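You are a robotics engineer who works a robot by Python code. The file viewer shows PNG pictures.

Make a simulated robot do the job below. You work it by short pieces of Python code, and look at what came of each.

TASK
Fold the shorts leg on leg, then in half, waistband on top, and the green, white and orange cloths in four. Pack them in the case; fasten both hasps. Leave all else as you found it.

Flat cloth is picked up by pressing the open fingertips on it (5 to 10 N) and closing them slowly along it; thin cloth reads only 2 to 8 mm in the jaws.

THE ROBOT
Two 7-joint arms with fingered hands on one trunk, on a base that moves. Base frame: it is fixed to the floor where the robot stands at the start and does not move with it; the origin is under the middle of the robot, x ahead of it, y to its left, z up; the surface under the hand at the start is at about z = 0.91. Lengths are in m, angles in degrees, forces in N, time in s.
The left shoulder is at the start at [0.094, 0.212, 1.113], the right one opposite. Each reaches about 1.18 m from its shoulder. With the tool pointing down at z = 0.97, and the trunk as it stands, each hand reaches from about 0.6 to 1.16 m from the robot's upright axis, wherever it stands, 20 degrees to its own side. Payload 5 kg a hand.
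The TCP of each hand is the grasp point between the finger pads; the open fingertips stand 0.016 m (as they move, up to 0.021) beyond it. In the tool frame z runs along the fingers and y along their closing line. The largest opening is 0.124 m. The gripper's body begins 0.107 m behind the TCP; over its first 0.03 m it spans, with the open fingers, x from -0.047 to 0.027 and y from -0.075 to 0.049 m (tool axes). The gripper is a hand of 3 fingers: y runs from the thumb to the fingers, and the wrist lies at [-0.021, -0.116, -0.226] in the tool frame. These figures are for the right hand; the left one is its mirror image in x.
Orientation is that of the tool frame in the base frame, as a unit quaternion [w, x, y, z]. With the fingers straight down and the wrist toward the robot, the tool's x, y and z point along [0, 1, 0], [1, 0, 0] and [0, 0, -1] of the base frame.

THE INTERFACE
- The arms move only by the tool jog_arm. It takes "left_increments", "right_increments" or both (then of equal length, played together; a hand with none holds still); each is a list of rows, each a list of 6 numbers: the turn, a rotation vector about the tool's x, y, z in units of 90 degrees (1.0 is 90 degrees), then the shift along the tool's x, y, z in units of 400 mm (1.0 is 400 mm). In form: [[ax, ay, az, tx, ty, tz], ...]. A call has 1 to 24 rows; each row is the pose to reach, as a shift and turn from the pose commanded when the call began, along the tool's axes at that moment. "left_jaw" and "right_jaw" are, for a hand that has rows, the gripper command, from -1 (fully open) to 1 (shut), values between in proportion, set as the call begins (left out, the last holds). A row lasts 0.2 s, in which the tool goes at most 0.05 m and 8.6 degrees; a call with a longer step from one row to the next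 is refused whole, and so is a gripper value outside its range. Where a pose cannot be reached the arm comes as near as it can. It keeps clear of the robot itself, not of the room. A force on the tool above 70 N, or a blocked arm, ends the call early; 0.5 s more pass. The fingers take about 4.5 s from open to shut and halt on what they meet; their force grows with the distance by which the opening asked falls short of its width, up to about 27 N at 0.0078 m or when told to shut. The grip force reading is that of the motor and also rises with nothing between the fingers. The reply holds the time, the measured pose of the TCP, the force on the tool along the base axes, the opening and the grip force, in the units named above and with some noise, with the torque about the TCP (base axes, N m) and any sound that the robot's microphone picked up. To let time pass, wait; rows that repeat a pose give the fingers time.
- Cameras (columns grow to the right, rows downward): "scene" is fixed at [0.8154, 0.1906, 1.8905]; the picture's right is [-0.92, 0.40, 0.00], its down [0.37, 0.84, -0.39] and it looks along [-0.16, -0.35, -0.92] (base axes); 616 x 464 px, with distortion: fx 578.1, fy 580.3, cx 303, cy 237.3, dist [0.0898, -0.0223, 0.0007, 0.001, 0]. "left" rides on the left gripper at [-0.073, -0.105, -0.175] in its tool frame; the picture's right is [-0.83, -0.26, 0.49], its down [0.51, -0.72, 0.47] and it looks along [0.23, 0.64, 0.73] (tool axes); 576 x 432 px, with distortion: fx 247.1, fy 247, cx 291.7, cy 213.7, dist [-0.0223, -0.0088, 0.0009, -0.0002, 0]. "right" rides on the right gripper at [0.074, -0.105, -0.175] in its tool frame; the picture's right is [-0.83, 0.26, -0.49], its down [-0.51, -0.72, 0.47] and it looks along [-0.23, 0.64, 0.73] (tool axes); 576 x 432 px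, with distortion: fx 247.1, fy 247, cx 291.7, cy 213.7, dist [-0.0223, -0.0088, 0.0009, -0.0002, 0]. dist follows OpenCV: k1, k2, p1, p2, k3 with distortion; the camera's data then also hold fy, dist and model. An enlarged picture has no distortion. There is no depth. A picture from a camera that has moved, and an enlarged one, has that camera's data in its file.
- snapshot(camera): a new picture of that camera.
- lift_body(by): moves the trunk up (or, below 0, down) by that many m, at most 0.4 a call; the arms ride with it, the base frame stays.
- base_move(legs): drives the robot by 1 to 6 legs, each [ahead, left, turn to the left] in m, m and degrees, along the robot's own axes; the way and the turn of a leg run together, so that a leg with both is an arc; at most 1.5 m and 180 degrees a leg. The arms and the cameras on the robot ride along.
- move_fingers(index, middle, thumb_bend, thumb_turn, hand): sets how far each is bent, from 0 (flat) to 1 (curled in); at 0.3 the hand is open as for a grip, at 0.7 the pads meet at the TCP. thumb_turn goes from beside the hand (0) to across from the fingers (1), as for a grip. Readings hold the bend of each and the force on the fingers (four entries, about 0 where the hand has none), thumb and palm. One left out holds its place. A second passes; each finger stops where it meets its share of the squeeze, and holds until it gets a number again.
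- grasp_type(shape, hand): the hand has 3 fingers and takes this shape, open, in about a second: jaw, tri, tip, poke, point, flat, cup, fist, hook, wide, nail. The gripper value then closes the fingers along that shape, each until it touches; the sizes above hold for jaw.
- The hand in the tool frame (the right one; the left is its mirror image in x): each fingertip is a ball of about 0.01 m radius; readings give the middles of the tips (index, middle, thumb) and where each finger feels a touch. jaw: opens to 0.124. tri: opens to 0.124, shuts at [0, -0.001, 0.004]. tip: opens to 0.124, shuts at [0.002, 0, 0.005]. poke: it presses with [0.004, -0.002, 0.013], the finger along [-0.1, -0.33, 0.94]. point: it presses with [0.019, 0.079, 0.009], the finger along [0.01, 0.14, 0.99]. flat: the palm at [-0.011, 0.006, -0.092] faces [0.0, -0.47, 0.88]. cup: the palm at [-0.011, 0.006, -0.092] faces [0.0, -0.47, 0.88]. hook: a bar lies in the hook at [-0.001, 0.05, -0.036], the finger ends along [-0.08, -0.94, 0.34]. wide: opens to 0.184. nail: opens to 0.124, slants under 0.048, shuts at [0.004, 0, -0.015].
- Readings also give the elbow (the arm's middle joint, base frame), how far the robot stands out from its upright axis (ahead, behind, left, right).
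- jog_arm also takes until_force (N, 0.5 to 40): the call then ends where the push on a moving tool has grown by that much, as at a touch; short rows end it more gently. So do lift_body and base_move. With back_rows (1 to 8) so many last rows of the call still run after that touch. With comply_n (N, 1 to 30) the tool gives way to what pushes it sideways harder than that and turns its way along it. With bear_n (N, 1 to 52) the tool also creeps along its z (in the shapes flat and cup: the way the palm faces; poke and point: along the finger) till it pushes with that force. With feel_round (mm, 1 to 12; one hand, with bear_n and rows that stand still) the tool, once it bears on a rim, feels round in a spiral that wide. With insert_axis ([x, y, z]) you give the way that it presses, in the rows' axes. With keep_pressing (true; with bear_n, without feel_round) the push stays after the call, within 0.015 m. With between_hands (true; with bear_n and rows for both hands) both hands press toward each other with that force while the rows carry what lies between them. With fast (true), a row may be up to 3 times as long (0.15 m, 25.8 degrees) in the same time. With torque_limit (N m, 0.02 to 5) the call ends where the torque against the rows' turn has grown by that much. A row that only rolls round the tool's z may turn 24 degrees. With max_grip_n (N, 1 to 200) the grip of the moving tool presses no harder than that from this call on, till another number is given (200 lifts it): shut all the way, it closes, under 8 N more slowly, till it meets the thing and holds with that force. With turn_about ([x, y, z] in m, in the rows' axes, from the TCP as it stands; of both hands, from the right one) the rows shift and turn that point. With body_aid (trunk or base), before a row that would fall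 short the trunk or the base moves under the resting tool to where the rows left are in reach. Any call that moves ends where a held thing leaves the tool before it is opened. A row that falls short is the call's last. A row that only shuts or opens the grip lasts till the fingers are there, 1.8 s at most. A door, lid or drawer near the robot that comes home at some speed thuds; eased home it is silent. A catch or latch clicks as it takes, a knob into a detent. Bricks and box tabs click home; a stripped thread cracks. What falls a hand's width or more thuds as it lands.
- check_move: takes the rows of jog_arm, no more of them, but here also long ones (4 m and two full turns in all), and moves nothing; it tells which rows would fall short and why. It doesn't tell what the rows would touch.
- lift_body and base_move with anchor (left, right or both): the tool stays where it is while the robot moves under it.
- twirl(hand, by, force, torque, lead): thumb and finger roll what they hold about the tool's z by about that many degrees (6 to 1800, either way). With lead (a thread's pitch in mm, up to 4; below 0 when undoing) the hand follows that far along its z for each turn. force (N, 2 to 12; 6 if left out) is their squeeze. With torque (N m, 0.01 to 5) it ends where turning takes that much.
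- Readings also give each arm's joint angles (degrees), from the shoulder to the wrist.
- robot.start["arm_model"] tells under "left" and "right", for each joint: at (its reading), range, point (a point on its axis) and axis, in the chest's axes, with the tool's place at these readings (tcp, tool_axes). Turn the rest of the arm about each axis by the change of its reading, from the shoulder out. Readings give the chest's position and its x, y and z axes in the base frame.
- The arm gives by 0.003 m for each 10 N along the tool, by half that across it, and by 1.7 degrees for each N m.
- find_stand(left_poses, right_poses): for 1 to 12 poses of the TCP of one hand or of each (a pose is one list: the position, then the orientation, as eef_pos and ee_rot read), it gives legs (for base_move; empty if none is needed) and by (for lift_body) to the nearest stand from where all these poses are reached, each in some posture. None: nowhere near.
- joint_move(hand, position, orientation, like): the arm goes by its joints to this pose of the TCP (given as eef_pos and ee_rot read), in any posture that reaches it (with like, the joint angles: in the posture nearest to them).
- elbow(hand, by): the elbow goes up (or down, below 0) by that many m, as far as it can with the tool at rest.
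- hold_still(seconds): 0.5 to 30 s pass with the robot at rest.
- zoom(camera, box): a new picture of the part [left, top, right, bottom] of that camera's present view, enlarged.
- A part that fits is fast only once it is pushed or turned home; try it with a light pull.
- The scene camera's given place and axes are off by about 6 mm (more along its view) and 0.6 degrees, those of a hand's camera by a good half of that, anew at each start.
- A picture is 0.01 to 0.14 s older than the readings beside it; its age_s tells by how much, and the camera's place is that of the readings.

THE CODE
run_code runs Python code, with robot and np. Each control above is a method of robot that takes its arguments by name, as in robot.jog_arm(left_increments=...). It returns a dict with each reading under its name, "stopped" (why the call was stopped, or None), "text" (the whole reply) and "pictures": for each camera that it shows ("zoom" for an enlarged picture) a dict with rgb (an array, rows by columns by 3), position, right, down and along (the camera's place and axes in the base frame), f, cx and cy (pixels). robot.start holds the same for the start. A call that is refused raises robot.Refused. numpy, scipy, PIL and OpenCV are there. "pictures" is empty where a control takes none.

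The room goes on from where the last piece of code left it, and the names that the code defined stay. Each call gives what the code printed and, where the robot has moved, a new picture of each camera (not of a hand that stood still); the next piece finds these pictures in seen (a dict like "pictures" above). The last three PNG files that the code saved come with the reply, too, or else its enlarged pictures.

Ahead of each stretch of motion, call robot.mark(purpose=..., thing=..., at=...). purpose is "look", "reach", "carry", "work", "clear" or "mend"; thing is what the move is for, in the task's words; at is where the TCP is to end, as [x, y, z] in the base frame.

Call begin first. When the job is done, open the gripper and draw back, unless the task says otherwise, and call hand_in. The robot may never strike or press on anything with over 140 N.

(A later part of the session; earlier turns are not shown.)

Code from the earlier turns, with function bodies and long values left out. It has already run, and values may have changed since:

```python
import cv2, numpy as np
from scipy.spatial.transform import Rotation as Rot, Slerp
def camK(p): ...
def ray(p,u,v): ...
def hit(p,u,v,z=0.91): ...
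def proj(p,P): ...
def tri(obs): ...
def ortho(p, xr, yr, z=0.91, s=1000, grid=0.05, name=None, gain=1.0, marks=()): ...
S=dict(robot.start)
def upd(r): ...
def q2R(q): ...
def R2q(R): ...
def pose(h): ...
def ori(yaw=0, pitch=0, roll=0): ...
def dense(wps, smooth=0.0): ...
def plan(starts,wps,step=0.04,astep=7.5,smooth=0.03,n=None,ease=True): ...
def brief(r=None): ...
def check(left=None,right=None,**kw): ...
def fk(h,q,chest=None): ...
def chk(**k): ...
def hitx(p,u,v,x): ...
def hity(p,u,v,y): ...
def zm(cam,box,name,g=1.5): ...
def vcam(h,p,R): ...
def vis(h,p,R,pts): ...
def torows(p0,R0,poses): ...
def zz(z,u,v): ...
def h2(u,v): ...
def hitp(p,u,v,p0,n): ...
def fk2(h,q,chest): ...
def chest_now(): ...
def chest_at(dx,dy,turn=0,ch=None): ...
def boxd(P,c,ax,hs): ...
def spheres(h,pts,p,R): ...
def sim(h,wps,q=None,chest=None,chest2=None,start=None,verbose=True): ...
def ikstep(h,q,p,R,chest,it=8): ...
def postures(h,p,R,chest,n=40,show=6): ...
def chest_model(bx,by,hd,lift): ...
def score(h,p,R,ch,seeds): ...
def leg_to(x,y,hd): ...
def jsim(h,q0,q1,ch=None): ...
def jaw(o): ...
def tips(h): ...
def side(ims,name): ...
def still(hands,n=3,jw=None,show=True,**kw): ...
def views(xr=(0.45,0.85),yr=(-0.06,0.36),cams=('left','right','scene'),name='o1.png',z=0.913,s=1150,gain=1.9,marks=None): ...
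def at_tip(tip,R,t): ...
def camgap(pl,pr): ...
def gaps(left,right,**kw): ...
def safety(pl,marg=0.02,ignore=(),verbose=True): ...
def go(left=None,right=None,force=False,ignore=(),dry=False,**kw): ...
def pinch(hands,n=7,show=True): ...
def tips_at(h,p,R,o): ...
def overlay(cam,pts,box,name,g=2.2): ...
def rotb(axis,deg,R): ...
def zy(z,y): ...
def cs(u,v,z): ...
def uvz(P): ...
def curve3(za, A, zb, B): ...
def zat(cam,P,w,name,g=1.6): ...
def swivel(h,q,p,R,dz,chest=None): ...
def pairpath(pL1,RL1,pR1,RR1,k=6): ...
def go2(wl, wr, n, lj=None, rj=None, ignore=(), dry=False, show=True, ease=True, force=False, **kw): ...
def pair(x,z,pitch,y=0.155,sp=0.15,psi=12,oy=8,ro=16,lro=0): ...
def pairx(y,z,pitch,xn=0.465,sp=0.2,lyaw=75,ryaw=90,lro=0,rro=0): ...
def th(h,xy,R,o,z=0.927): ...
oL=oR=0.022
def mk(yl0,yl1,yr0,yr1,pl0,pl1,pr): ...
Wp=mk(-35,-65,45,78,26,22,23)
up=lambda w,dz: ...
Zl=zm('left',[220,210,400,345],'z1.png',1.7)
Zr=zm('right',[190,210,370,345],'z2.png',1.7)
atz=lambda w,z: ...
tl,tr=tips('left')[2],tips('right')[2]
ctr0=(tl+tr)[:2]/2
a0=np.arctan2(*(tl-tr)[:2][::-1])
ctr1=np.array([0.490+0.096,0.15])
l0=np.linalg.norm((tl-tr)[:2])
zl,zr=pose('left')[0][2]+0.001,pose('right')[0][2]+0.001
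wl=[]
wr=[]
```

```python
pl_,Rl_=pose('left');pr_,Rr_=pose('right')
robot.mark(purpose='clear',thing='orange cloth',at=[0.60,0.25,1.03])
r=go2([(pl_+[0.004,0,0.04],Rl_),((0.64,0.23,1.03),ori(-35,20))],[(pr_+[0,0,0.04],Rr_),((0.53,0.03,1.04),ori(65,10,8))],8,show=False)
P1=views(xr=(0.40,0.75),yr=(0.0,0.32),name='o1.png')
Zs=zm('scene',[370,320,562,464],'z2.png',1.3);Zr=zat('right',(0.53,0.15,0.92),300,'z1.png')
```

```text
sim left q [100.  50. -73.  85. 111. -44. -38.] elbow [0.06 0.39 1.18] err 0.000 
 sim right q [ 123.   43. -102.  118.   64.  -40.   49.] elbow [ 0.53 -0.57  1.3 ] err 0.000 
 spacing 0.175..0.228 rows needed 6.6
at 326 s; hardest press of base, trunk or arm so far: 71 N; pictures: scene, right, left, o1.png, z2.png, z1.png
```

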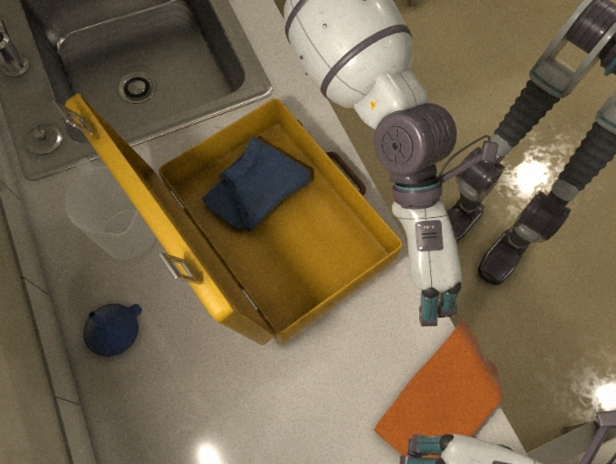

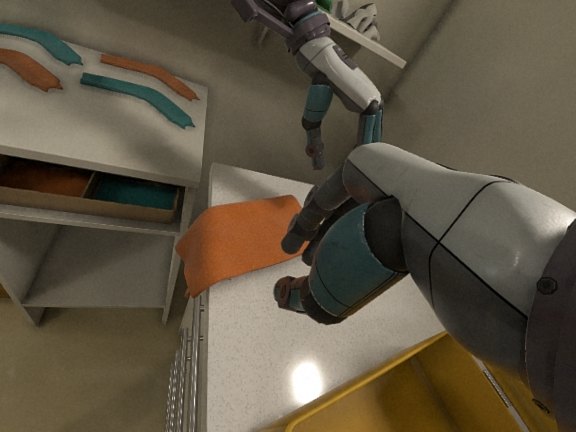

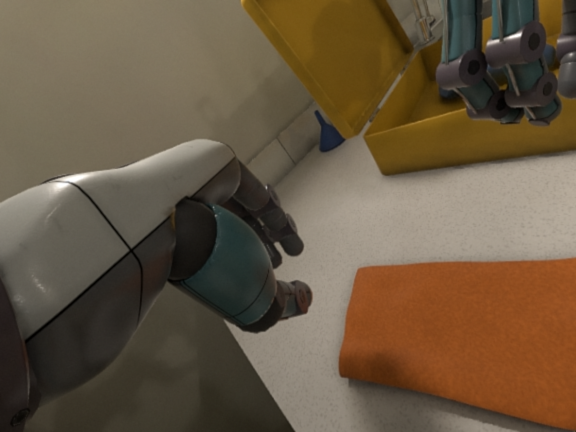

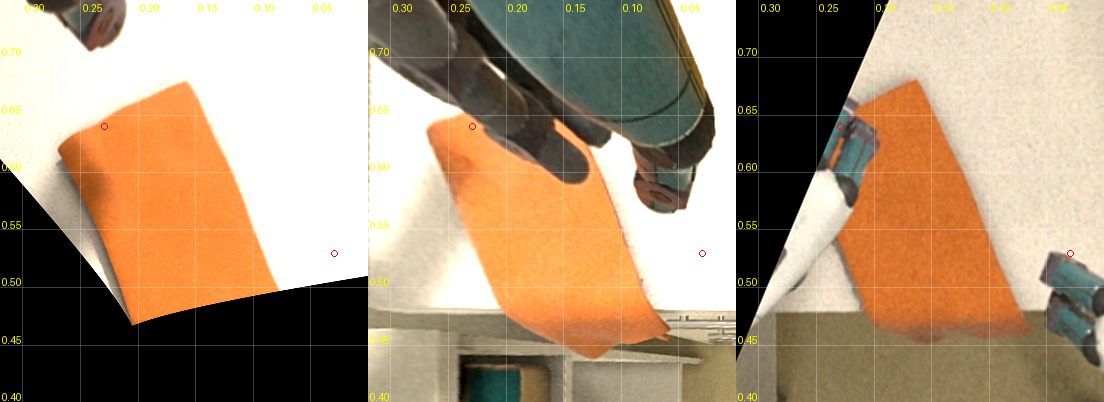

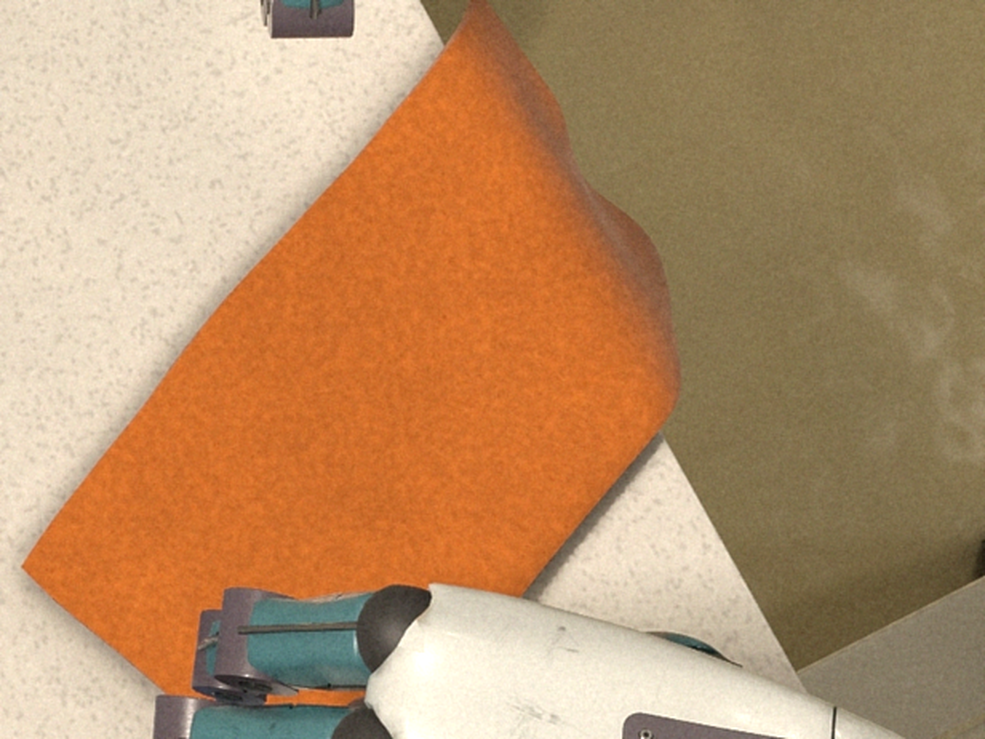

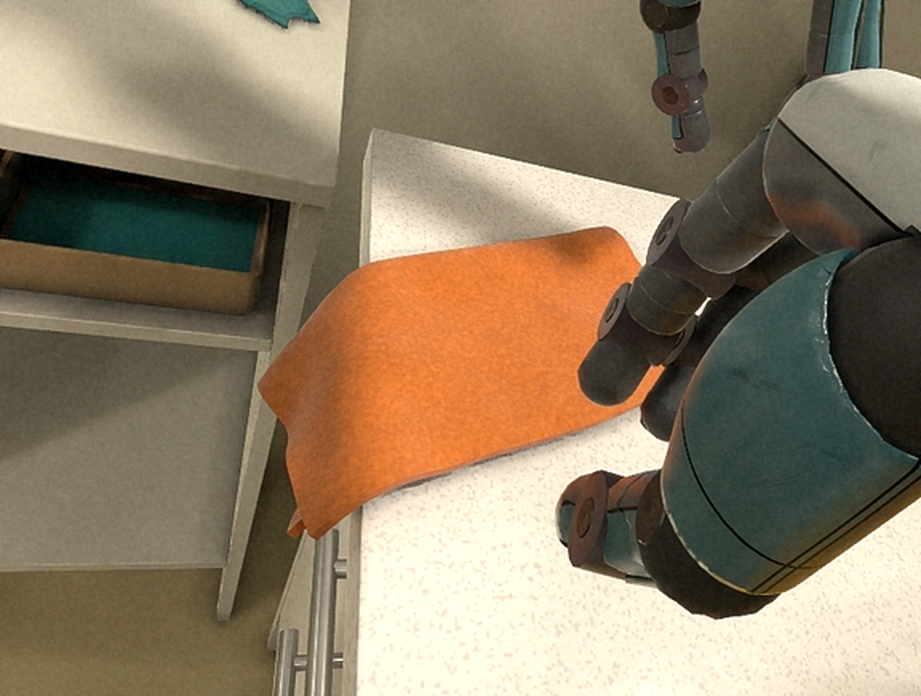

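```python
print(S['left_joint angles'],S['left_elbow'])
for yw in (20,10):
    Rg=ori(yw,49);a_=np.array([-np.sin(np.radians(22)),np.cos(np.radians(22)),0])
    flip=lambda deg,R=Rg:Rot.from_rotvec(np.radians(deg)*a_).as_matrix()@R
    sim('left',[((0.50,0.17,1.0),ori(0,35)),((0.43,0.11,0.91),Rg),((0.485,0.13,0.89),Rg),((0.455,0.125,0.92),Rg),((0.50,0.145,1.01),flip(35)),((0.58,0.18,1.0),flip(65)),((0.635,0.205,0.95),flip(80))])
print(flip(80).round(2))
```

```text
[102.9, 50.4, -78.5, 85.1, 115.3, -41.5, -40.6] [0.058, 0.3951, 1.1971]
    left [0.5  0.17 1.  ] q [ 74.  67. -63. 128.  12. -38.  65.] elbow [-0.11  0.41  1.13] err 0.000
    left [0.43 0.11 0.91] q [ 46.  55. -60. 135. -42. -65.  87.] elbow [-0.14  0.34  0.99] err 0.000
    left [0.485 0.13  0.89 ] q [ 49.  51. -60. 127. -40. -60.  87.] elbow [-0.11  0.33  0.97] err 0.000
    left [0.455 0.125 0.92 ] q [ 48.  55. -59. 133. -38. -63.  86.] elbow [-0.13  0.34  0.99] err 0.000
    left [0.5   0.145 1.01 ] q [ 76.  50. -53. 128.  30. -82.  60.] elbow [0.   0.37 1.07] err 0.000
    left [0.58 0.18 1.  ] q [ 90.  37. -55.  96.  57. -94.  44.] elbow [0.13 0.34 1.11] err 0.000
    left [0.635 0.205 0.95 ] q [ 95.  27. -60.  70.  64. -96.  33.] elbow [0.21 0.29 1.13] err 0.000
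   clear {'shelf': (0.026, 'elbow'), 'lowunit': (0.028, 'elbow'), 'counter': (0.032, 'fing')}
    left [0.5  0.17 1.  ] q [ 74.  67. -63. 128.  12. -38.  65.] elbow [-0.11  0.41  1.13] err 0.000
    left [0.43 0.11 0.91] q [ 44.  60. -57. 134. -41. -50.  90.] elbow [-0.17  0.35  1.02] err 0.000
    left [0.485 0.13  0.89 ] q [ 48.  56. -57. 126. -39. -46.  90.] elbow [-0.13  0.34  1.  ] err 0.000
    left [0.455 0.125 0.92 ] q [ 47.  59. -56. 132. -37. -48.  89.] elbow [-0.15  0.36  1.02] err 0.000
    left [0.5   0.145 1.01 ] q [ 81.  58. -59. 127.  38. -65.  59.] elbow [-0.03  0.4   1.12] err 0.000
    left [0.58 0.18 1.  ] q [ 94.  43. -62.  95.  69. -81.  42.] elbow [0.1  0.36 1.14] err 0.000
    left [0.635 0.205 0.95 ] q [ 97.  31. -65.  69.  77. -87.  30.] elbow [0.19 0.31 1.14] err 0.000
   clear {'shelf': (0.026, 'elbow'), 'lowunit': (0.041, 'fore0'), 'counter': (0.033, 'fing')}
[[-0.33  0.84 -0.42]
 [ 0.92  0.19 -0.34]
 [-0.2  -0.5  -0.84]]
at 326 s; hardest press of base, trunk or arm so far: 71 N; pictures: none, as the robot has not moved
```

```python
for yw in (22,35):
    Rg=ori(yw,49)
    flip=lambda deg,R=Rg:Rot.from_rotvec(np.radians(deg)*a_).as_matrix()@R
    sim('right',[((0.46,0.07,1.0),ori(45,30)),((0.43,0.11,0.91),Rg),((0.485,0.13,0.89),Rg),((0.455,0.125,0.92),Rg),((0.50,0.145,1.01),flip(35)),((0.58,0.18,1.0),flip(65)),((0.635,0.205,0.95),flip(80))])
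print(S['stands out'],S['chest position'])
```

```text
right [0.46 0.07 1.  ] q [106.  32. -99. 132.   7. -79.  91.] elbow [ 0.55 -0.48  1.19] err 0.000
    right [0.43 0.11 0.91] q [  87.   14. -105.  117.  -28. -110.   97.] elbow [ 0.48 -0.35  1.03] err 0.000
    right [0.485 0.13  0.89 ] q [  85.   16. -101.  110.  -28. -101.   97.] elbow [ 0.48 -0.36  1.02] err 0.000
    right [0.455 0.125 0.92 ] q [  84.   15.  -98.  115.  -30. -105.   92.] elbow [ 0.47 -0.36  1.01] err 0.000
    right [0.5   0.145 1.01 ] q [  88.   13.  -70.  111.   15. -105.   75.] elbow [ 0.49 -0.33  1.06] err 0.000
    right [0.58 0.18 1.  ] q [  95.    7.  -62.   81.   45. -101.   61.] elbow [ 0.5  -0.28  1.11] err 0.000
    right [0.635 0.205 0.95 ] q [ 99.  -2. -61.  50.  54. -96.  47.] elbow [ 0.48 -0.21  1.14] err 0.000
   clear {'counter': (0.015, 'elbow'), 'case': (0.01, 'elbow')}
    right [0.46 0.07 1.  ] q [106.  32. -99. 132.   7. -79.  91.] elbow [ 0.55 -0.48  1.19] err 0.000
    right [0.43 0.11 0.91] q [  90.   20. -108.  121.  -29.  -96.   99.] elbow [ 0.51 -0.39  1.06] err 0.000
    right [0.485 0.13  0.89 ] q [  89.   22. -105.  114.  -29.  -87.  101.] elbow [ 0.5  -0.41  1.05] err 0.000
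    right [0.455 0.125 0.92 ] q [  89.   21. -103.  119.  -29.  -91.   96.] elbow [ 0.5  -0.4   1.05] err 0.000
    right [0.5   0.145 1.01 ] q [ 97.  22. -80. 115.  26. -85.  83.] elbow [ 0.53 -0.4   1.13] err 0.000
    right [0.58 0.18 1.  ] q [101.  15. -72.  85.  61. -82.  64.] elbow [ 0.53 -0.34  1.15] err 0.000
    right [0.635 0.205 0.95 ] q [101.   6. -71.  57.  72. -83.  48.] elbow [ 0.51 -0.26  1.15] err 0.000
   clear {'counter': (0.025, 'fore1'), 'case': (0.014, 'elbow'), 'lid': (0.092, 'fore1')}
[0.91, 0.26, 0.64, 0.59] [-0.0288, -0.255, 1.2691]
at 326 s; hardest press of base, trunk or arm so far: 71 N; pictures: none, as the robot has not moved
```

```python
Rg=ori(16,49)
wl=[((0.52,0.19,1.01),ori(-10,33)),((0.44,0.13,0.965),ori(10,45)),((0.425,0.118,0.925),Rg)]
wr=[((0.53,0.0,1.05),ori(70,10,8)),((0.53,-0.02,1.055),ori(72,10,8)),((0.53,-0.025,1.055),ori(72,10,8))]
print(np.round(tips_at('left',*wl[-1][:1],Rg,0.075),3) if False else np.round(tips_at('left',np.array(wl[-1][0]),Rg,0.075),3))
go2(wl,wr,13,dry=True)
```

```text
[[0.461 0.12  0.958]
 [0.454 0.142 0.958]
 [0.398 0.11  0.887]]
 sim left q [ 40.  58. -52. 136. -39. -57.  85.] elbow [-0.17  0.34  1.  ] err 0.000 {('shelf', 'elbow'): 0.025}
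 sim right q [ 123.   51. -100.  120.   78.  -38.   30.] elbow [ 0.51 -0.63  1.3 ] err 0.000 
 spacing 0.189..0.223 rows needed 9.0
at 326 s; hardest press of base, trunk or arm so far: 71 N; pictures: none, as the robot has not moved
```

```python
wl=[((0.55,0.17,0.99),ori(-2,38)),((0.46,0.125,0.96),ori(12,47)),((0.425,0.118,0.925),Rg)]
robot.mark(purpose='reach',thing='orange cloth',at=[0.47,0.125,0.90])
r=go2(wl,wr,14,lj=jaw(0.075),force=True)
print(S['left_elbow'])
Zl=zat('left',(0.46,0.125,0.89),230,'z1.png');Zr=zat('right',(0.46,0.125,0.89),170,'z2.png')
```

```text
sim left q [ 35.  55. -46. 136. -38. -54.  81.] elbow [-0.18  0.32  0.97] err 0.000 {('shelf', 'elbow'): 0.03}
 sim right q [ 122.   51. -100.  120.   78.  -38.   30.] elbow [ 0.51 -0.63  1.29] err 0.000 
 spacing 0.177..0.224 rows needed 9.9
t 329.3 stopped: None
  left [0.4248 0.1179 0.9266] y [0.63 0.18 0.75] z [ 0.72  0.21 -0.66] F [-0.1, 0.3, 1.1] open 0.0726 grip 0.1 ff [0.0, 0.0, 0.1, 0.1, 0.0, 0.0] j [36.8, 55.7, -47.8, 136.3, -38.0, -55.5, 81.6]
  right [ 0.5297 -0.0245  1.0559] y [0.31 0.94 0.17] z [-0.08  0.21 -0.98] F [0.0, 0.2, -0.6] open 0.0234 grip 0.1 ff [0.1, 0.0, 0.1, 0.1, 0.1, 0.0] j [129.6, 49.8, -108.1, 119.8, 78.6, -33.3, 32.0]
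  | left joints allow a turn about the tool's z of: [300.0, -150.0]
  | right joints allow a turn about the tool's z of: [140.0, -190.0]
  | hardest press of base, trunk or arm so far: 71 N
  | stops so far: 2
[-0.1779, 0.326, 0.98]
at 329 s; hardest press of base, trunk or arm so far: 71 N; pictures: scene, right, left, z1.png, z2.png
```

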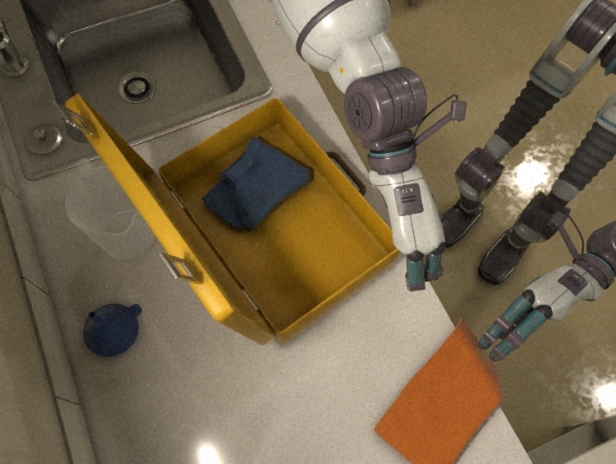

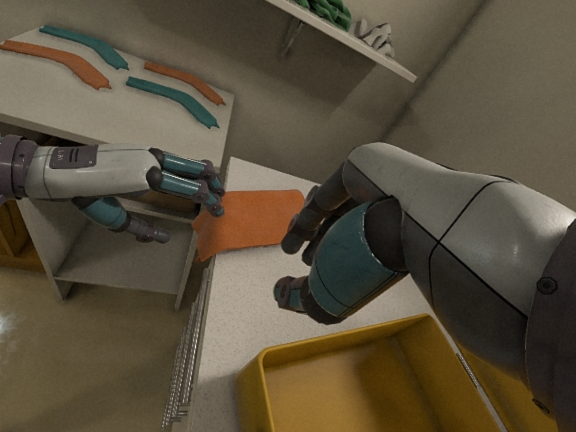

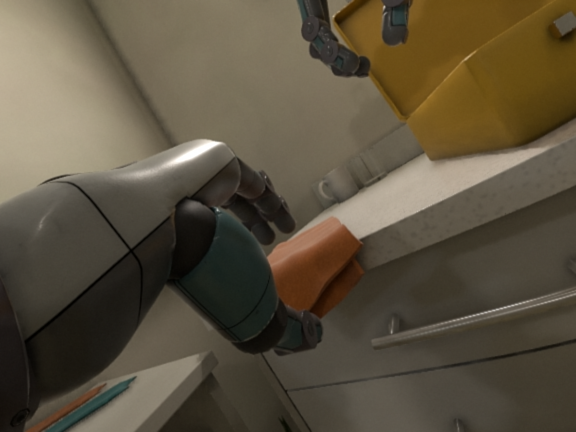

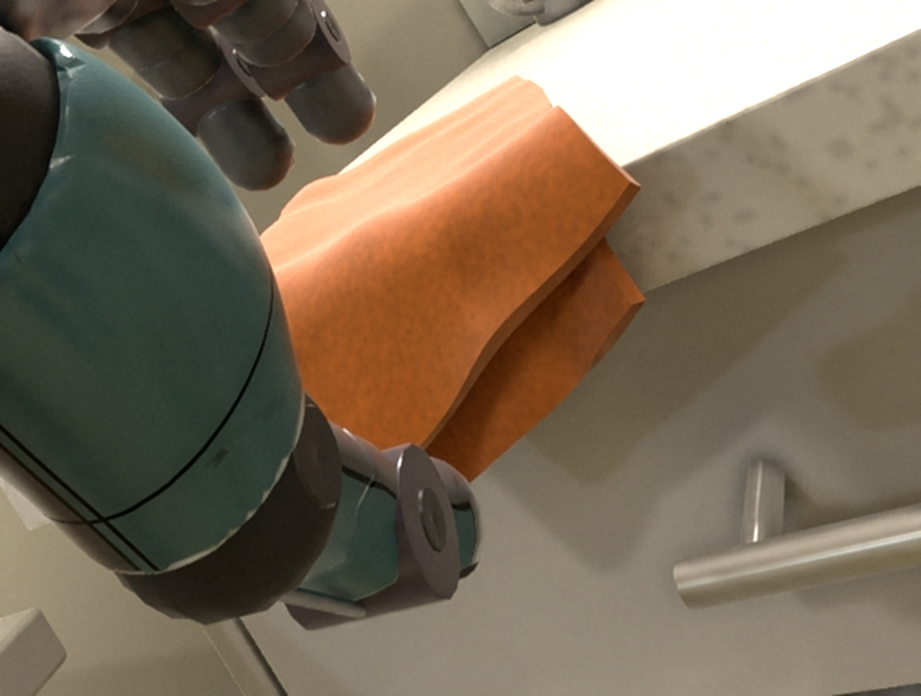

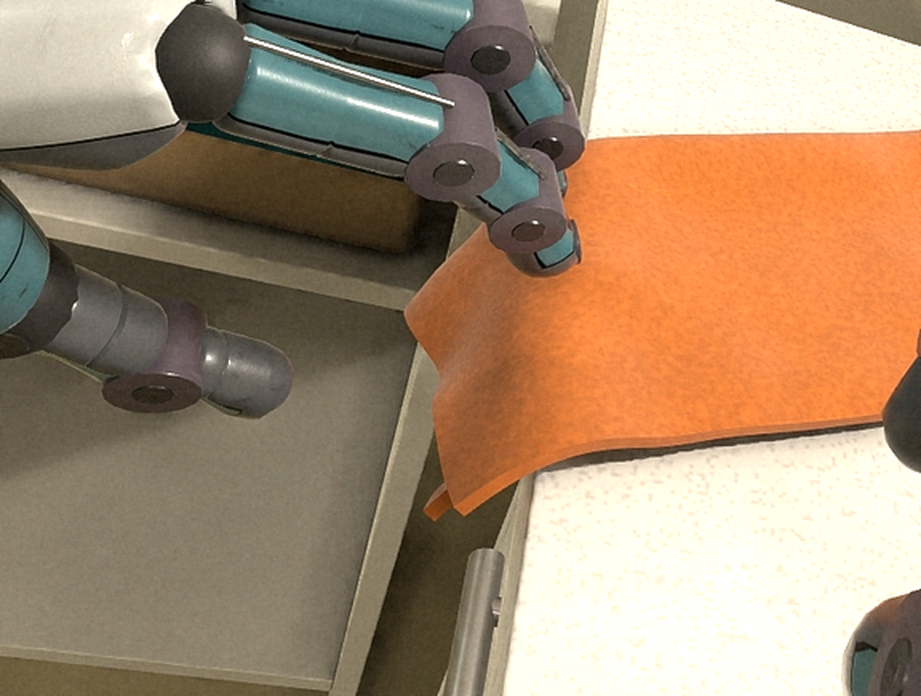

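```python
print('top corner',tri([zz(Zl,637,187),zz(Zr,462,512)]));print('low corner',tri([zz(Zl,642,300),zz(Zr,430,517)]))
E=curve3(Zl,[(580,250),(520,315),(475,375),(430,440)],Zr,[(462,512),(445,480),(435,440),(433,405),(440,375),(425,350),(405,315)])
for x in (0.455,0.46,0.465):print(x,[hitx(*zz(Zl,u,v),x).round(3) for u,v in ((590,370),(530,430),(472,480))])
print('edge',hit(*zz(Zr,533,475),0.91).round(3),hit(*zz(Zr,590,140),0.91).round(3), 'handle',tri([zz(Zl,680,585),zz(Zr,485,550)]))
print([hitx(*zz(Zr,405,315),x).round(3) for x in (0.44,0.45,0.455)])
```

```text
top corner (array([0.4648, 0.0627, 0.906 ]), [0.0026695377477551595, 0.002669537747755153])
low corner (array([0.4586, 0.0737, 0.8836]), [0.0024777876841782544, 0.0024777876841781134])
(580, 250) [0.456 0.081 0.902] 0.0 [437. 446.]
(520, 315) [0.453 0.102 0.894] 0.0 [434. 400.]
(475, 375) [0.452 0.121 0.885] 0.0 [435. 367.]
(430, 440) [0.445 0.138 0.876] 0.0 [418. 337.]
0.455 [array([0.455, 0.095, 0.875]), array([0.455, 0.118, 0.866]), array([0.455, 0.141, 0.858])]
0.46 [array([0.46 , 0.097, 0.873]), array([0.46 , 0.121, 0.863]), array([0.46 , 0.144, 0.855])]
0.465 [array([0.465, 0.1  , 0.871]), array([0.465, 0.124, 0.861]), array([0.465, 0.148, 0.853])]
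edge [0.481 0.072 0.91 ] [0.484 0.208 0.91 ] handle (array([0.4833, 0.1182, 0.7967]), [0.0023242692291590853, 0.0023242692291590024])
[array([0.44 , 0.765, 0.133]), array([  0.45 , -17.301,  21.81 ]), array([  0.455, -26.334,  32.648])]
at 329 s; hardest press of base, trunk or arm so far: 71 N; pictures: none, as the robot has not moved
```

```python
Rg=ori(16,52);o=0.088
def thm(x,z,o,y=0.124,R=None):return at_tip((x,y+(x-0.46)*0.28,z),Rg if R is None else R,(0,-(o/2+0.01),0.0035))
wl=[thm(0.425,0.853,o),thm(0.455,0.846,o),thm(0.473,0.852,o)]
print([np.round(tips_at('left',*w,o),3).tolist() for w in wl])
r=go(left=wl,lj=jaw(o),step=0.015,smooth=0.01,ignore=('counter',),show=False)
Zl=zat('left',(0.46,0.125,0.88),230,'z1.png')
wl=[thm(0.466,0.864,o),thm(0.457,0.879,o),thm(0.453,0.894,o)]
r=go(left=wl,step=0.01,smooth=0.008,ignore=('counter',))
Zl=zat('left',(0.46,0.125,0.90),230,'z2.png');Zr=zat('right',(0.46,0.125,0.90),170,'z3.png')
```

```text
[[[0.492, 0.125, 0.937], [0.486, 0.147, 0.937], [0.425, 0.114, 0.853]], [[0.522, 0.134, 0.93], [0.516, 0.156, 0.93], [0.455, 0.123, 0.846]], [[0.54, 0.139, 0.936], [0.534, 0.161, 0.936], [0.473, 0.128, 0.852]]]
 sim left q [ 41.  48. -48. 124. -42. -48.  84.] elbow [-0.13  0.3   0.94] err 0.000 {('lowunit', 'elbow'): -0.003}
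Traceback (most recent call last):
  File "code156", line 5, in <module>
    r=go(left=wl,lj=jaw(o),step=0.015,smooth=0.01,ignore=('counter',),show=False)
  File "code44", line 29, in go
    if not ok and not force: raise RuntimeError('not moved: clearance check failed')
                             ^^^^^^^^^^^^^^^^^^^^^^^^^^^^^^^^^^^^^^^^^^^^^^^^^^^^^^^
RuntimeError: not moved: clearance check failed
at 329 s; hardest press of base, trunk or arm so far: 71 N; pictures: none, as the robot has not moved
```

```python
r=upd(robot.elbow(hand='left',by=0.08));print(S['left_elbow'],S['left_joint angles'])
wl=[thm(0.425,0.853,o),thm(0.455,0.846,o),thm(0.473,0.852,o)]
r=go(left=wl,lj=jaw(o),step=0.015,smooth=0.01,ignore=('counter',),show=False)
Zl=zat('left',(0.46,0.125,0.88),230,'z1.png')
wl=[thm(0.466,0.864,o),thm(0.457,0.879,o),thm(0.453,0.894,o)]
r=go(left=wl,step=0.01,smooth=0.008,ignore=('counter',))
Zl=zat('left',(0.46,0.125,0.90),230,'z2.png');Zr=zat('right',(0.46,0.125,0.90),170,'z3.png')
```

```text
[-0.1251, 0.3802, 1.0591] [60.3, 62.4, -75.0, 136.2, -40.0, -64.6, 94.9]
 sim left q [ 61.  55. -73. 124. -44. -59.  98.] elbow [-0.08  0.36  1.02] err 0.000 
 sim left q [ 63.  58. -73. 130. -39. -61.  95.] elbow [-0.09  0.37  1.04] err 0.000 
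t 334.8 stopped: None
  left [0.4825 0.1304 0.939 ] y [0.59 0.17 0.79] z [ 0.76  0.22 -0.61] F [-0.1, 0.2, 1.1] open 0.0864 grip 0.1 ff [0.1, 0.0, 0.0, 0.0, 0.0, 0.1] j [64.2, 58.3, -74.0, 130.2, -39.6, -62.0, 95.4]
  right [ 0.5303 -0.0243  1.0553] y [0.31 0.94 0.17] z [-0.08  0.21 -0.98] F [-0.3, -0.1, -1.1] open 0.0234 grip 0.0 ff [0.0, 0.1, 0.1, 0.0, 0.0, 0.0] j [129.5, 49.7, -108.1, 119.7, 78.6, -33.3, 31.9]
  | left joints allow a turn about the tool's z of: [100.0, -150.0]
  | hardest press of base, trunk or arm so far: 71 N
  | stops so far: 2
at 335 s; hardest press of base, trunk or arm so far: 71 N; pictures: scene, left, z1.png, z2.png, z3.png
```

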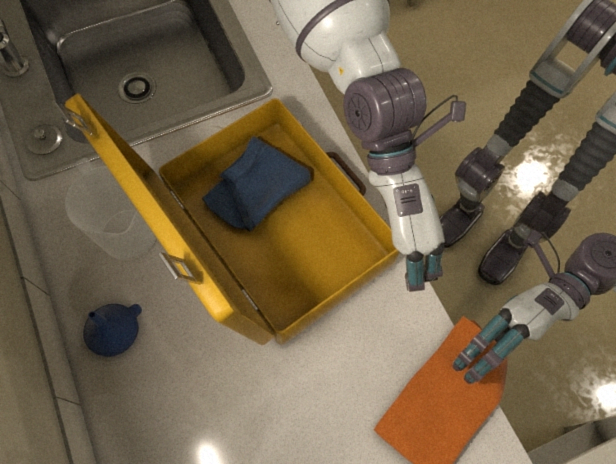

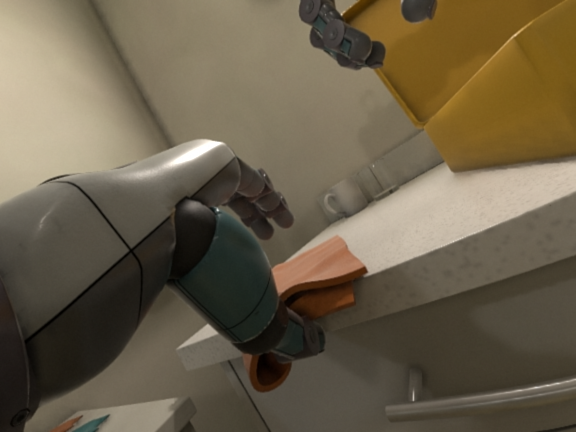

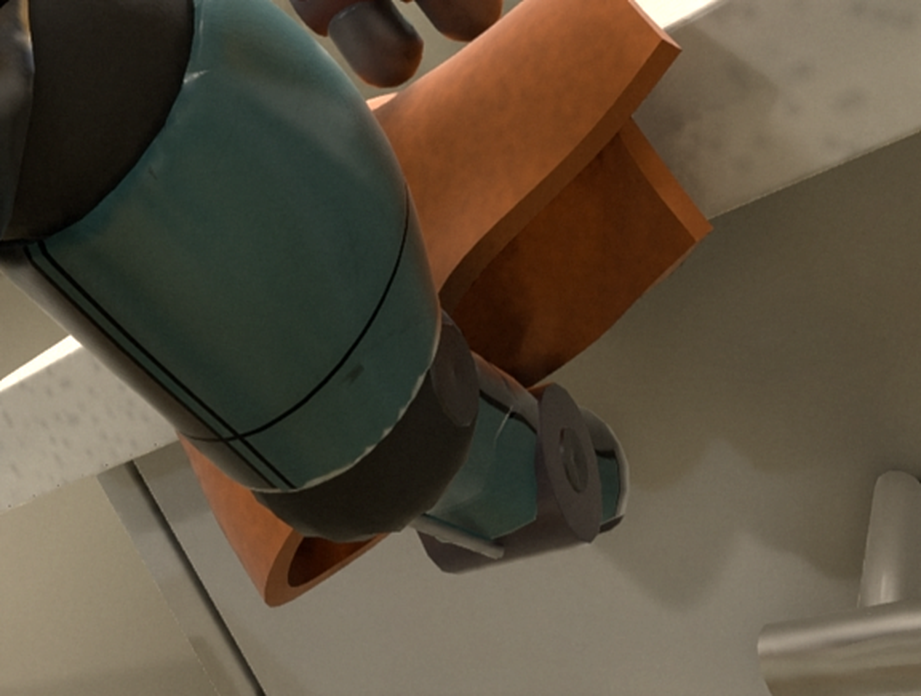

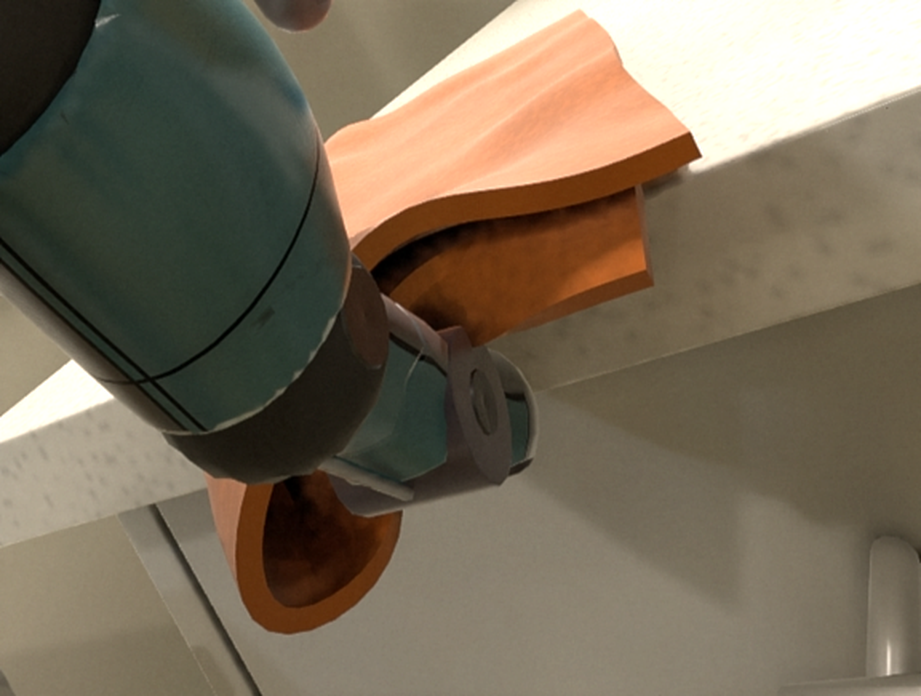

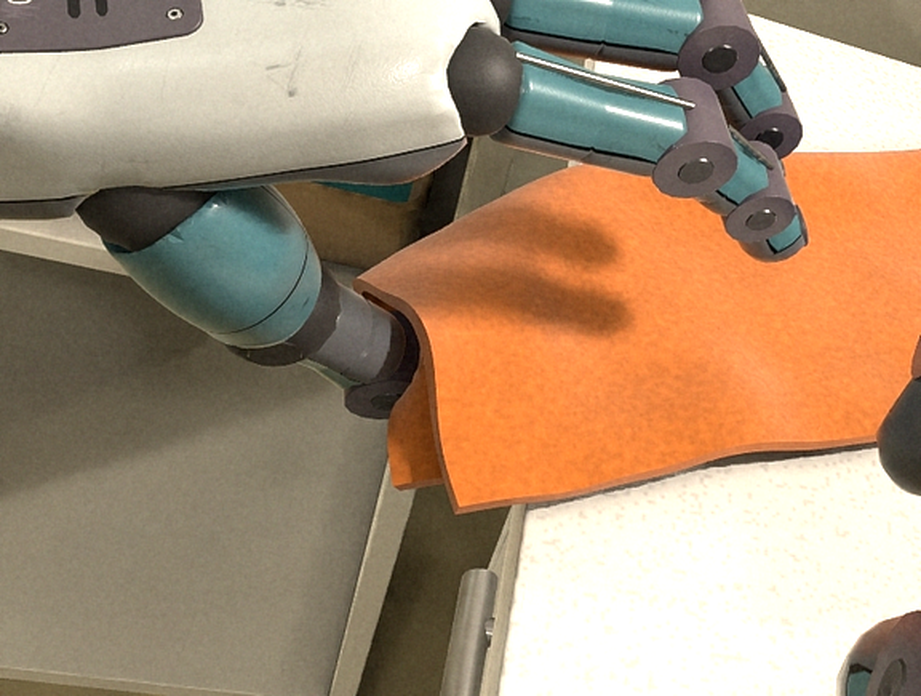

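```python
r=go(left=[thm(0.453,0.904,0.04)],lj=jaw(0.04),n=8,ease=False,ignore=('counter',),show=False)
print(S['left_opening'],np.round(tips('left'),3))
r=go(left=[thm(0.453,0.912,0.0)],lj=1,n=7,ease=False,ignore=('counter',))
Zl=zat('left',(0.46,0.125,0.91),230,'z2.png');Zr=zat('right',(0.50,0.135,0.91),220,'z3.png')
P1=views(xr=(0.40,0.75),yr=(0.0,0.32),name='o1.png',cams=('right','scene'),z=0.918)
```

```text
sim left q [ 62.  59. -73. 131. -42. -62.  96.] elbow [-0.1   0.37  1.04] err 0.000 
0.0387 [[0.491 0.125 0.949]
 [0.485 0.148 0.95 ]
 [0.452 0.123 0.903]]
 sim left q [ 60.  59. -73. 132. -43. -62.  96.] elbow [-0.11  0.37  1.04] err 0.000 
t 338.6 stopped: None
  left [0.4565 0.1221 0.9241] y [0.59 0.17 0.79] z [ 0.76  0.22 -0.61] F [-0.2, 0.0, 3.6] open 0.0 grip 19.3 ff [0.0, 0.0, 0.0, 0.0, 0.1, 0.1] j [61.7, 59.5, -75.5, 131.7, -43.8, -63.5, 97.4]
  right [ 0.5301 -0.0245  1.0554] y [0.31 0.94 0.17] z [-0.08  0.21 -0.98] F [-0.2, 0.0, -1.0] open 0.0234 grip 0.1 ff [0.1, 0.0, 0.1, 0.0, 0.1, 0.0] j [129.4, 49.7, -108.1, 119.7, 78.6, -33.3, 32.0]
  | left joints allow a turn about the tool's z of: [110.0, -150.0]
  | hardest press of base, trunk or arm so far: 71 N
  | stops so far: 2
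at 339 s; hardest press of base, trunk or arm so far: 71 N; pictures: scene, left, z2.png, z3.png, o1.png
```

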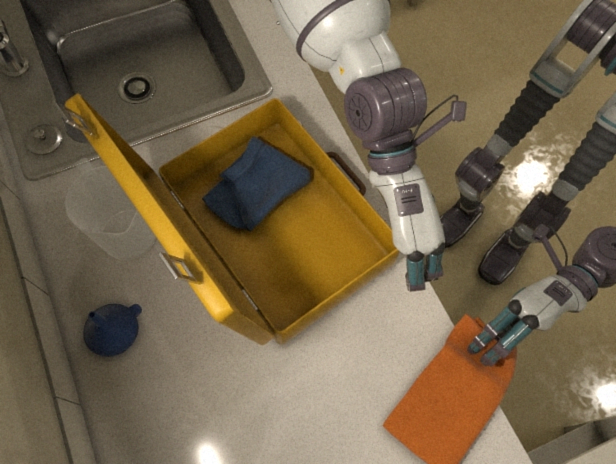

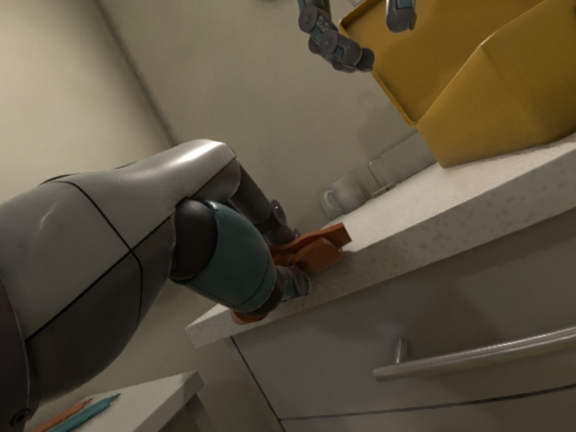

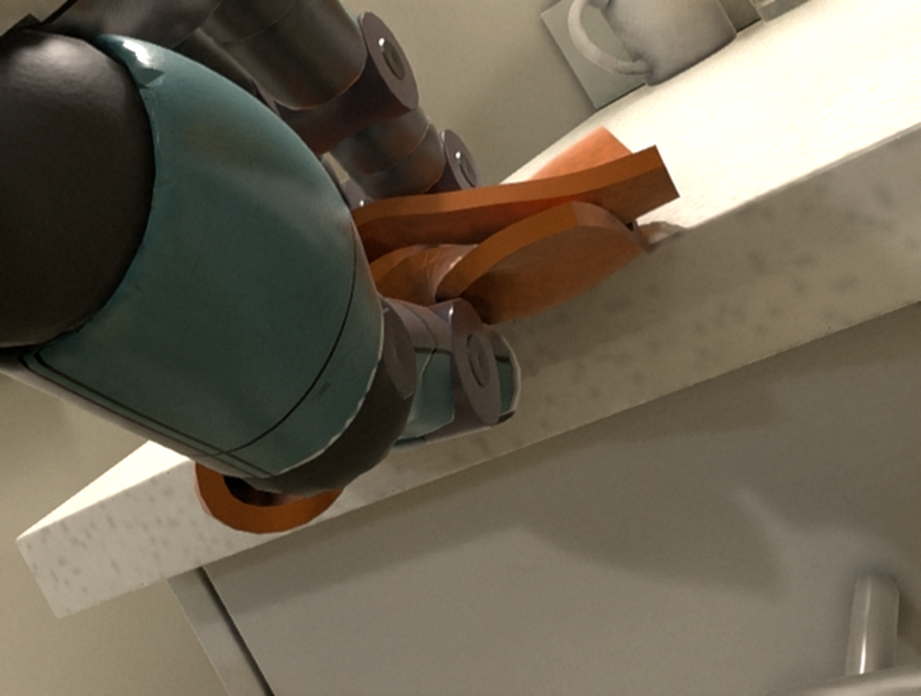

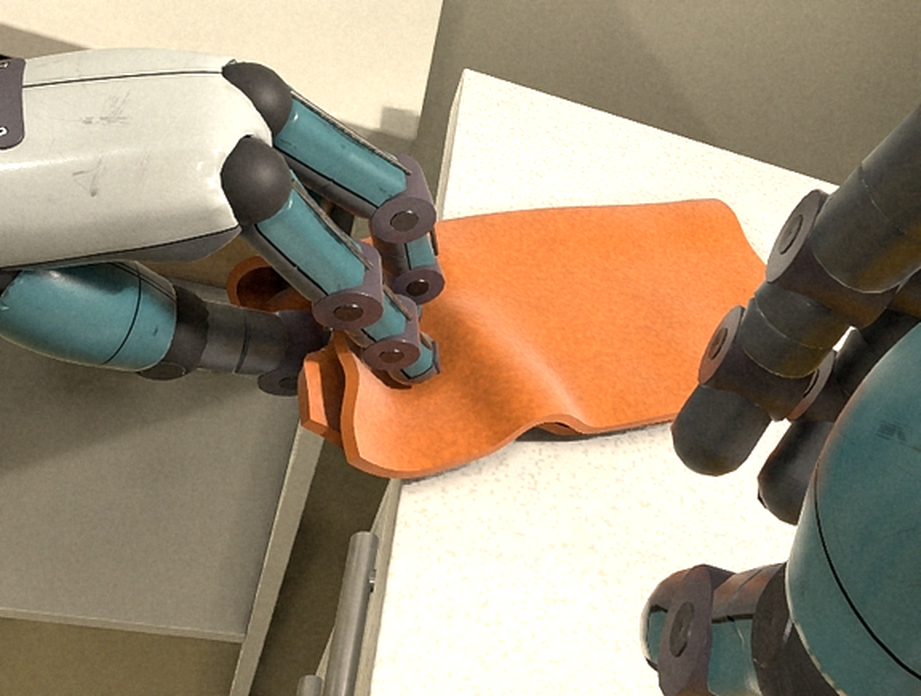

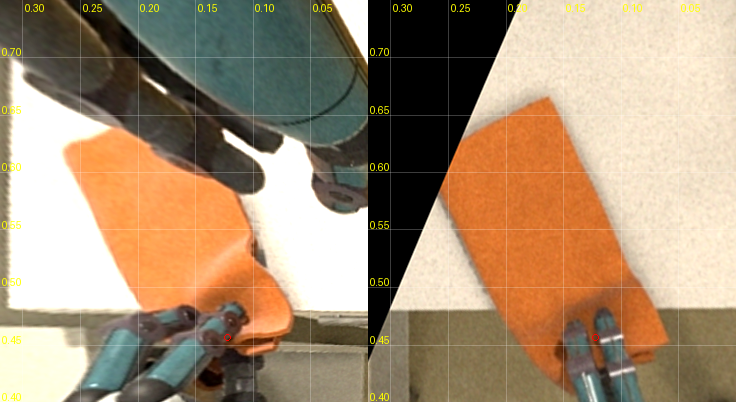

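```python
ps=np.radians(25);fw=np.array([np.cos(ps),np.sin(ps),0]);a_=np.array([-fw[1],fw[0],0])
Rg=pose('left')[1];flip=lambda deg:Rot.from_rotvec(np.radians(deg)*a_).as_matrix()@Rg
far=np.array([0.639,0.214,0])
wl=[(far-0.188*fw+[0,0,0.962],flip(12)),(far-0.145*fw+[0,0,0.993],flip(35)),(far-0.09*fw+[0,0,0.99],flip(58)),(far-0.047*fw+[0,0,0.958],flip(72))]
robot.mark(purpose='work',thing='orange cloth',at=[float(x) for x in wl[-1][0]])
r=go(left=wl,step=0.02,smooth=0.02,astep=6,ignore=('counter',))
Zl=zat('left',(0.60,0.19,0.93),300,'z2.png');Zr=zat('right',(0.58,0.18,0.93),200,'z3.png')
P1=views(xr=(0.45,0.75),yr=(0.04,0.34),name='o1.png',z=0.92)
```

```text
sim left q [ 98.  41. -71.  89.  71. -79.  45.] elbow [0.12 0.36 1.16] err 0.000 
t 342.5 stopped: None
  left [0.5967 0.1941 0.9554] y [ 0.89  0.31 -0.34] z [-0.27 -0.26 -0.93] F [0.1, 0.0, 0.4] open 0.0 grip 26.9 ff [0.0, 0.0, 0.0, 0.0, 0.1, 0.0] j [98.1, 41.0, -71.2, 88.6, 71.4, -78.7, 44.4]
  right [ 0.5301 -0.0241  1.0555] y [0.31 0.94 0.17] z [-0.08  0.21 -0.98] F [-0.5, -0.1, -0.6] open 0.0234 grip 0.0 ff [0.1, 0.0, 0.0, 0.0, 0.1, 0.1] j [129.6, 49.7, -108.1, 119.8, 78.6, -33.4, 31.9]
  | left joints allow a turn about the tool's z of: [120.0, -130.0]
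  | hardest press of base, trunk or arm so far: 71 N
  | stops so far: 2
at 343 s; hardest press of base, trunk or arm so far: 71 N; pictures: scene, left, z2.png, z3.png, o1.png
```

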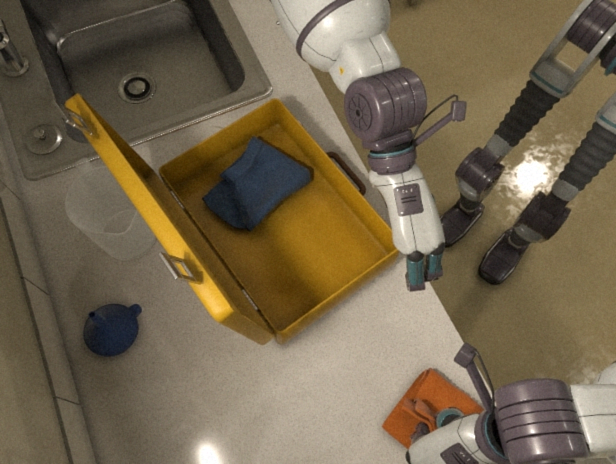

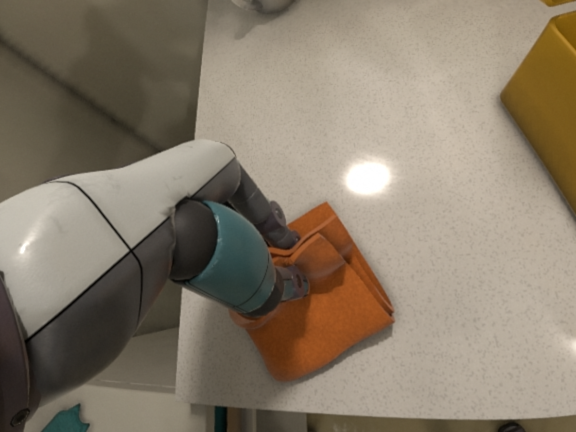

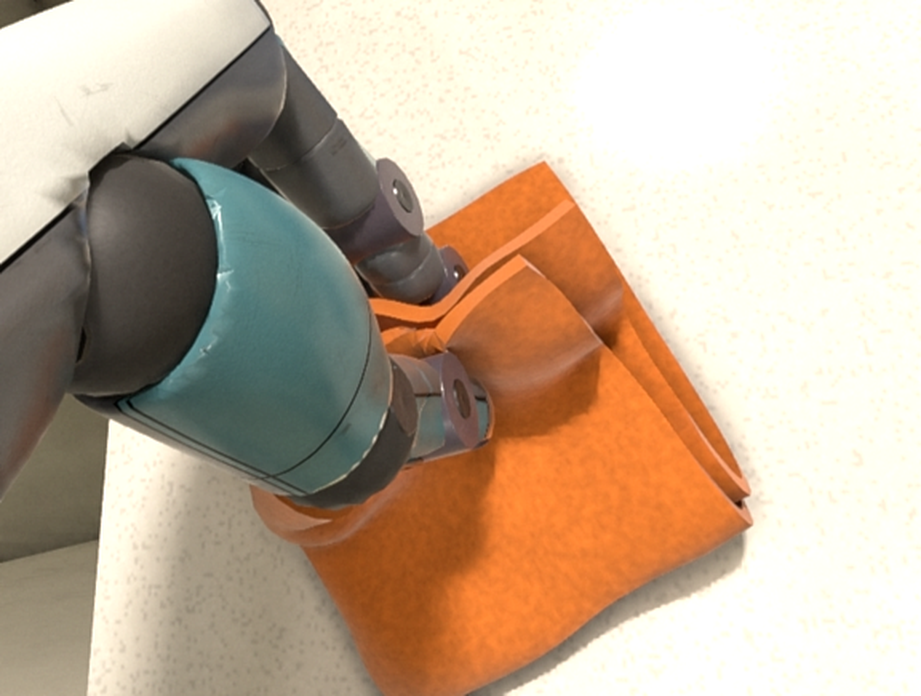

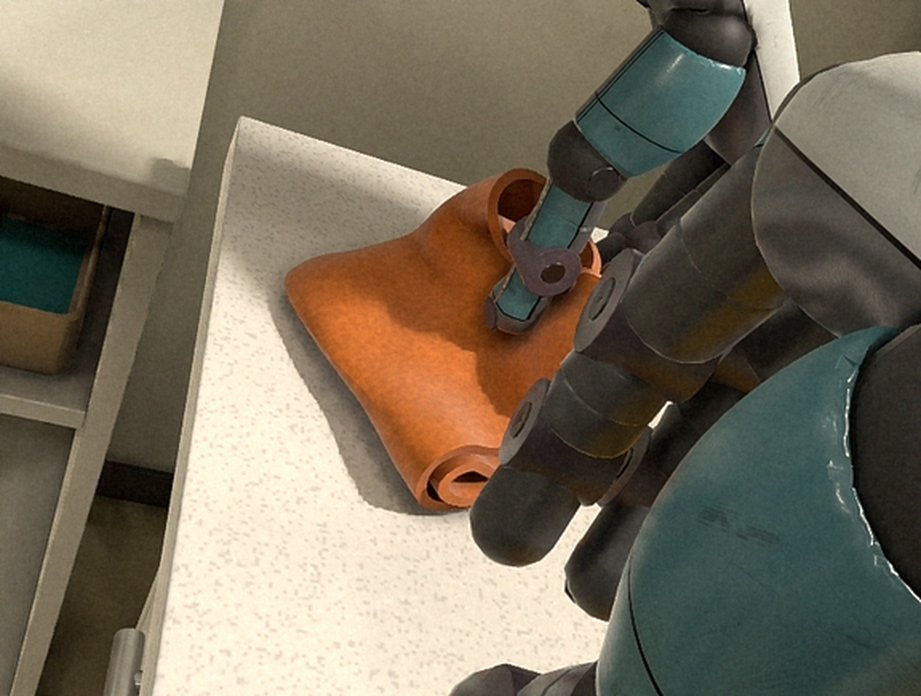

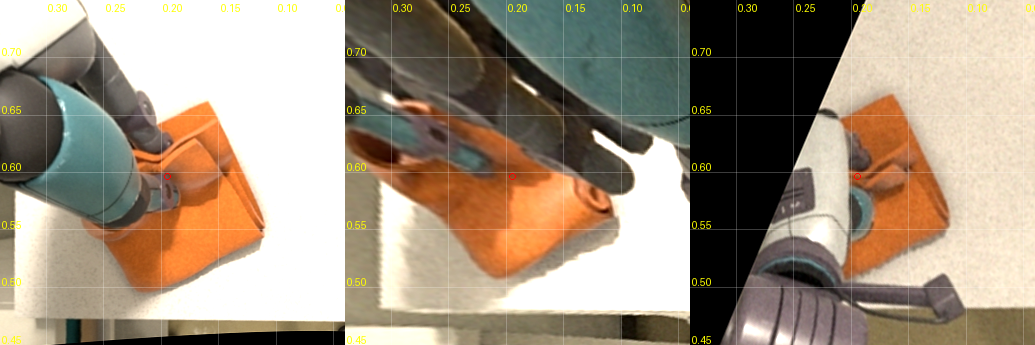

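```python
p1=far-0.042*fw+[0,0,0.952]
r=go(left=[(p1,flip(82))],n=3,ignore=('counter',),show=False)
robot.mark(purpose='clear',thing='orange cloth',at=[0.65,0.24,1.04])
r=still(['left'],3,jaw(0.036),show=False)
r=go(left=[(p1+0.014*fw+[0,0,0.022],flip(80)),(p1+0.035*fw+[0,0,0.055],flip(70)),((0.66,0.26,1.06),ori(5,-5))],step=0.025,smooth=0.015,ignore=('counter',),show=False)
Zl=zat('left',(0.59,0.19,0.93),220,'z2.png');Zs=zat('scene',(0.59,0.18,0.93),150,'z3.png',1.3)
P1=views(xr=(0.45,0.75),yr=(0.04,0.34),name='o1.png',z=0.925)
```

```text
sim left q [100.  37. -72.  79.  78. -85.  40.] elbow [0.15 0.34 1.16] err 0.000 
 sim left q [106.  40. -70.  83.  69. -73.  22.] elbow [0.14 0.36 1.21] err 0.000
at 347 s; hardest press of base, trunk or arm so far: 71 N; pictures: scene, left, z2.png, z3.png, o1.png
```

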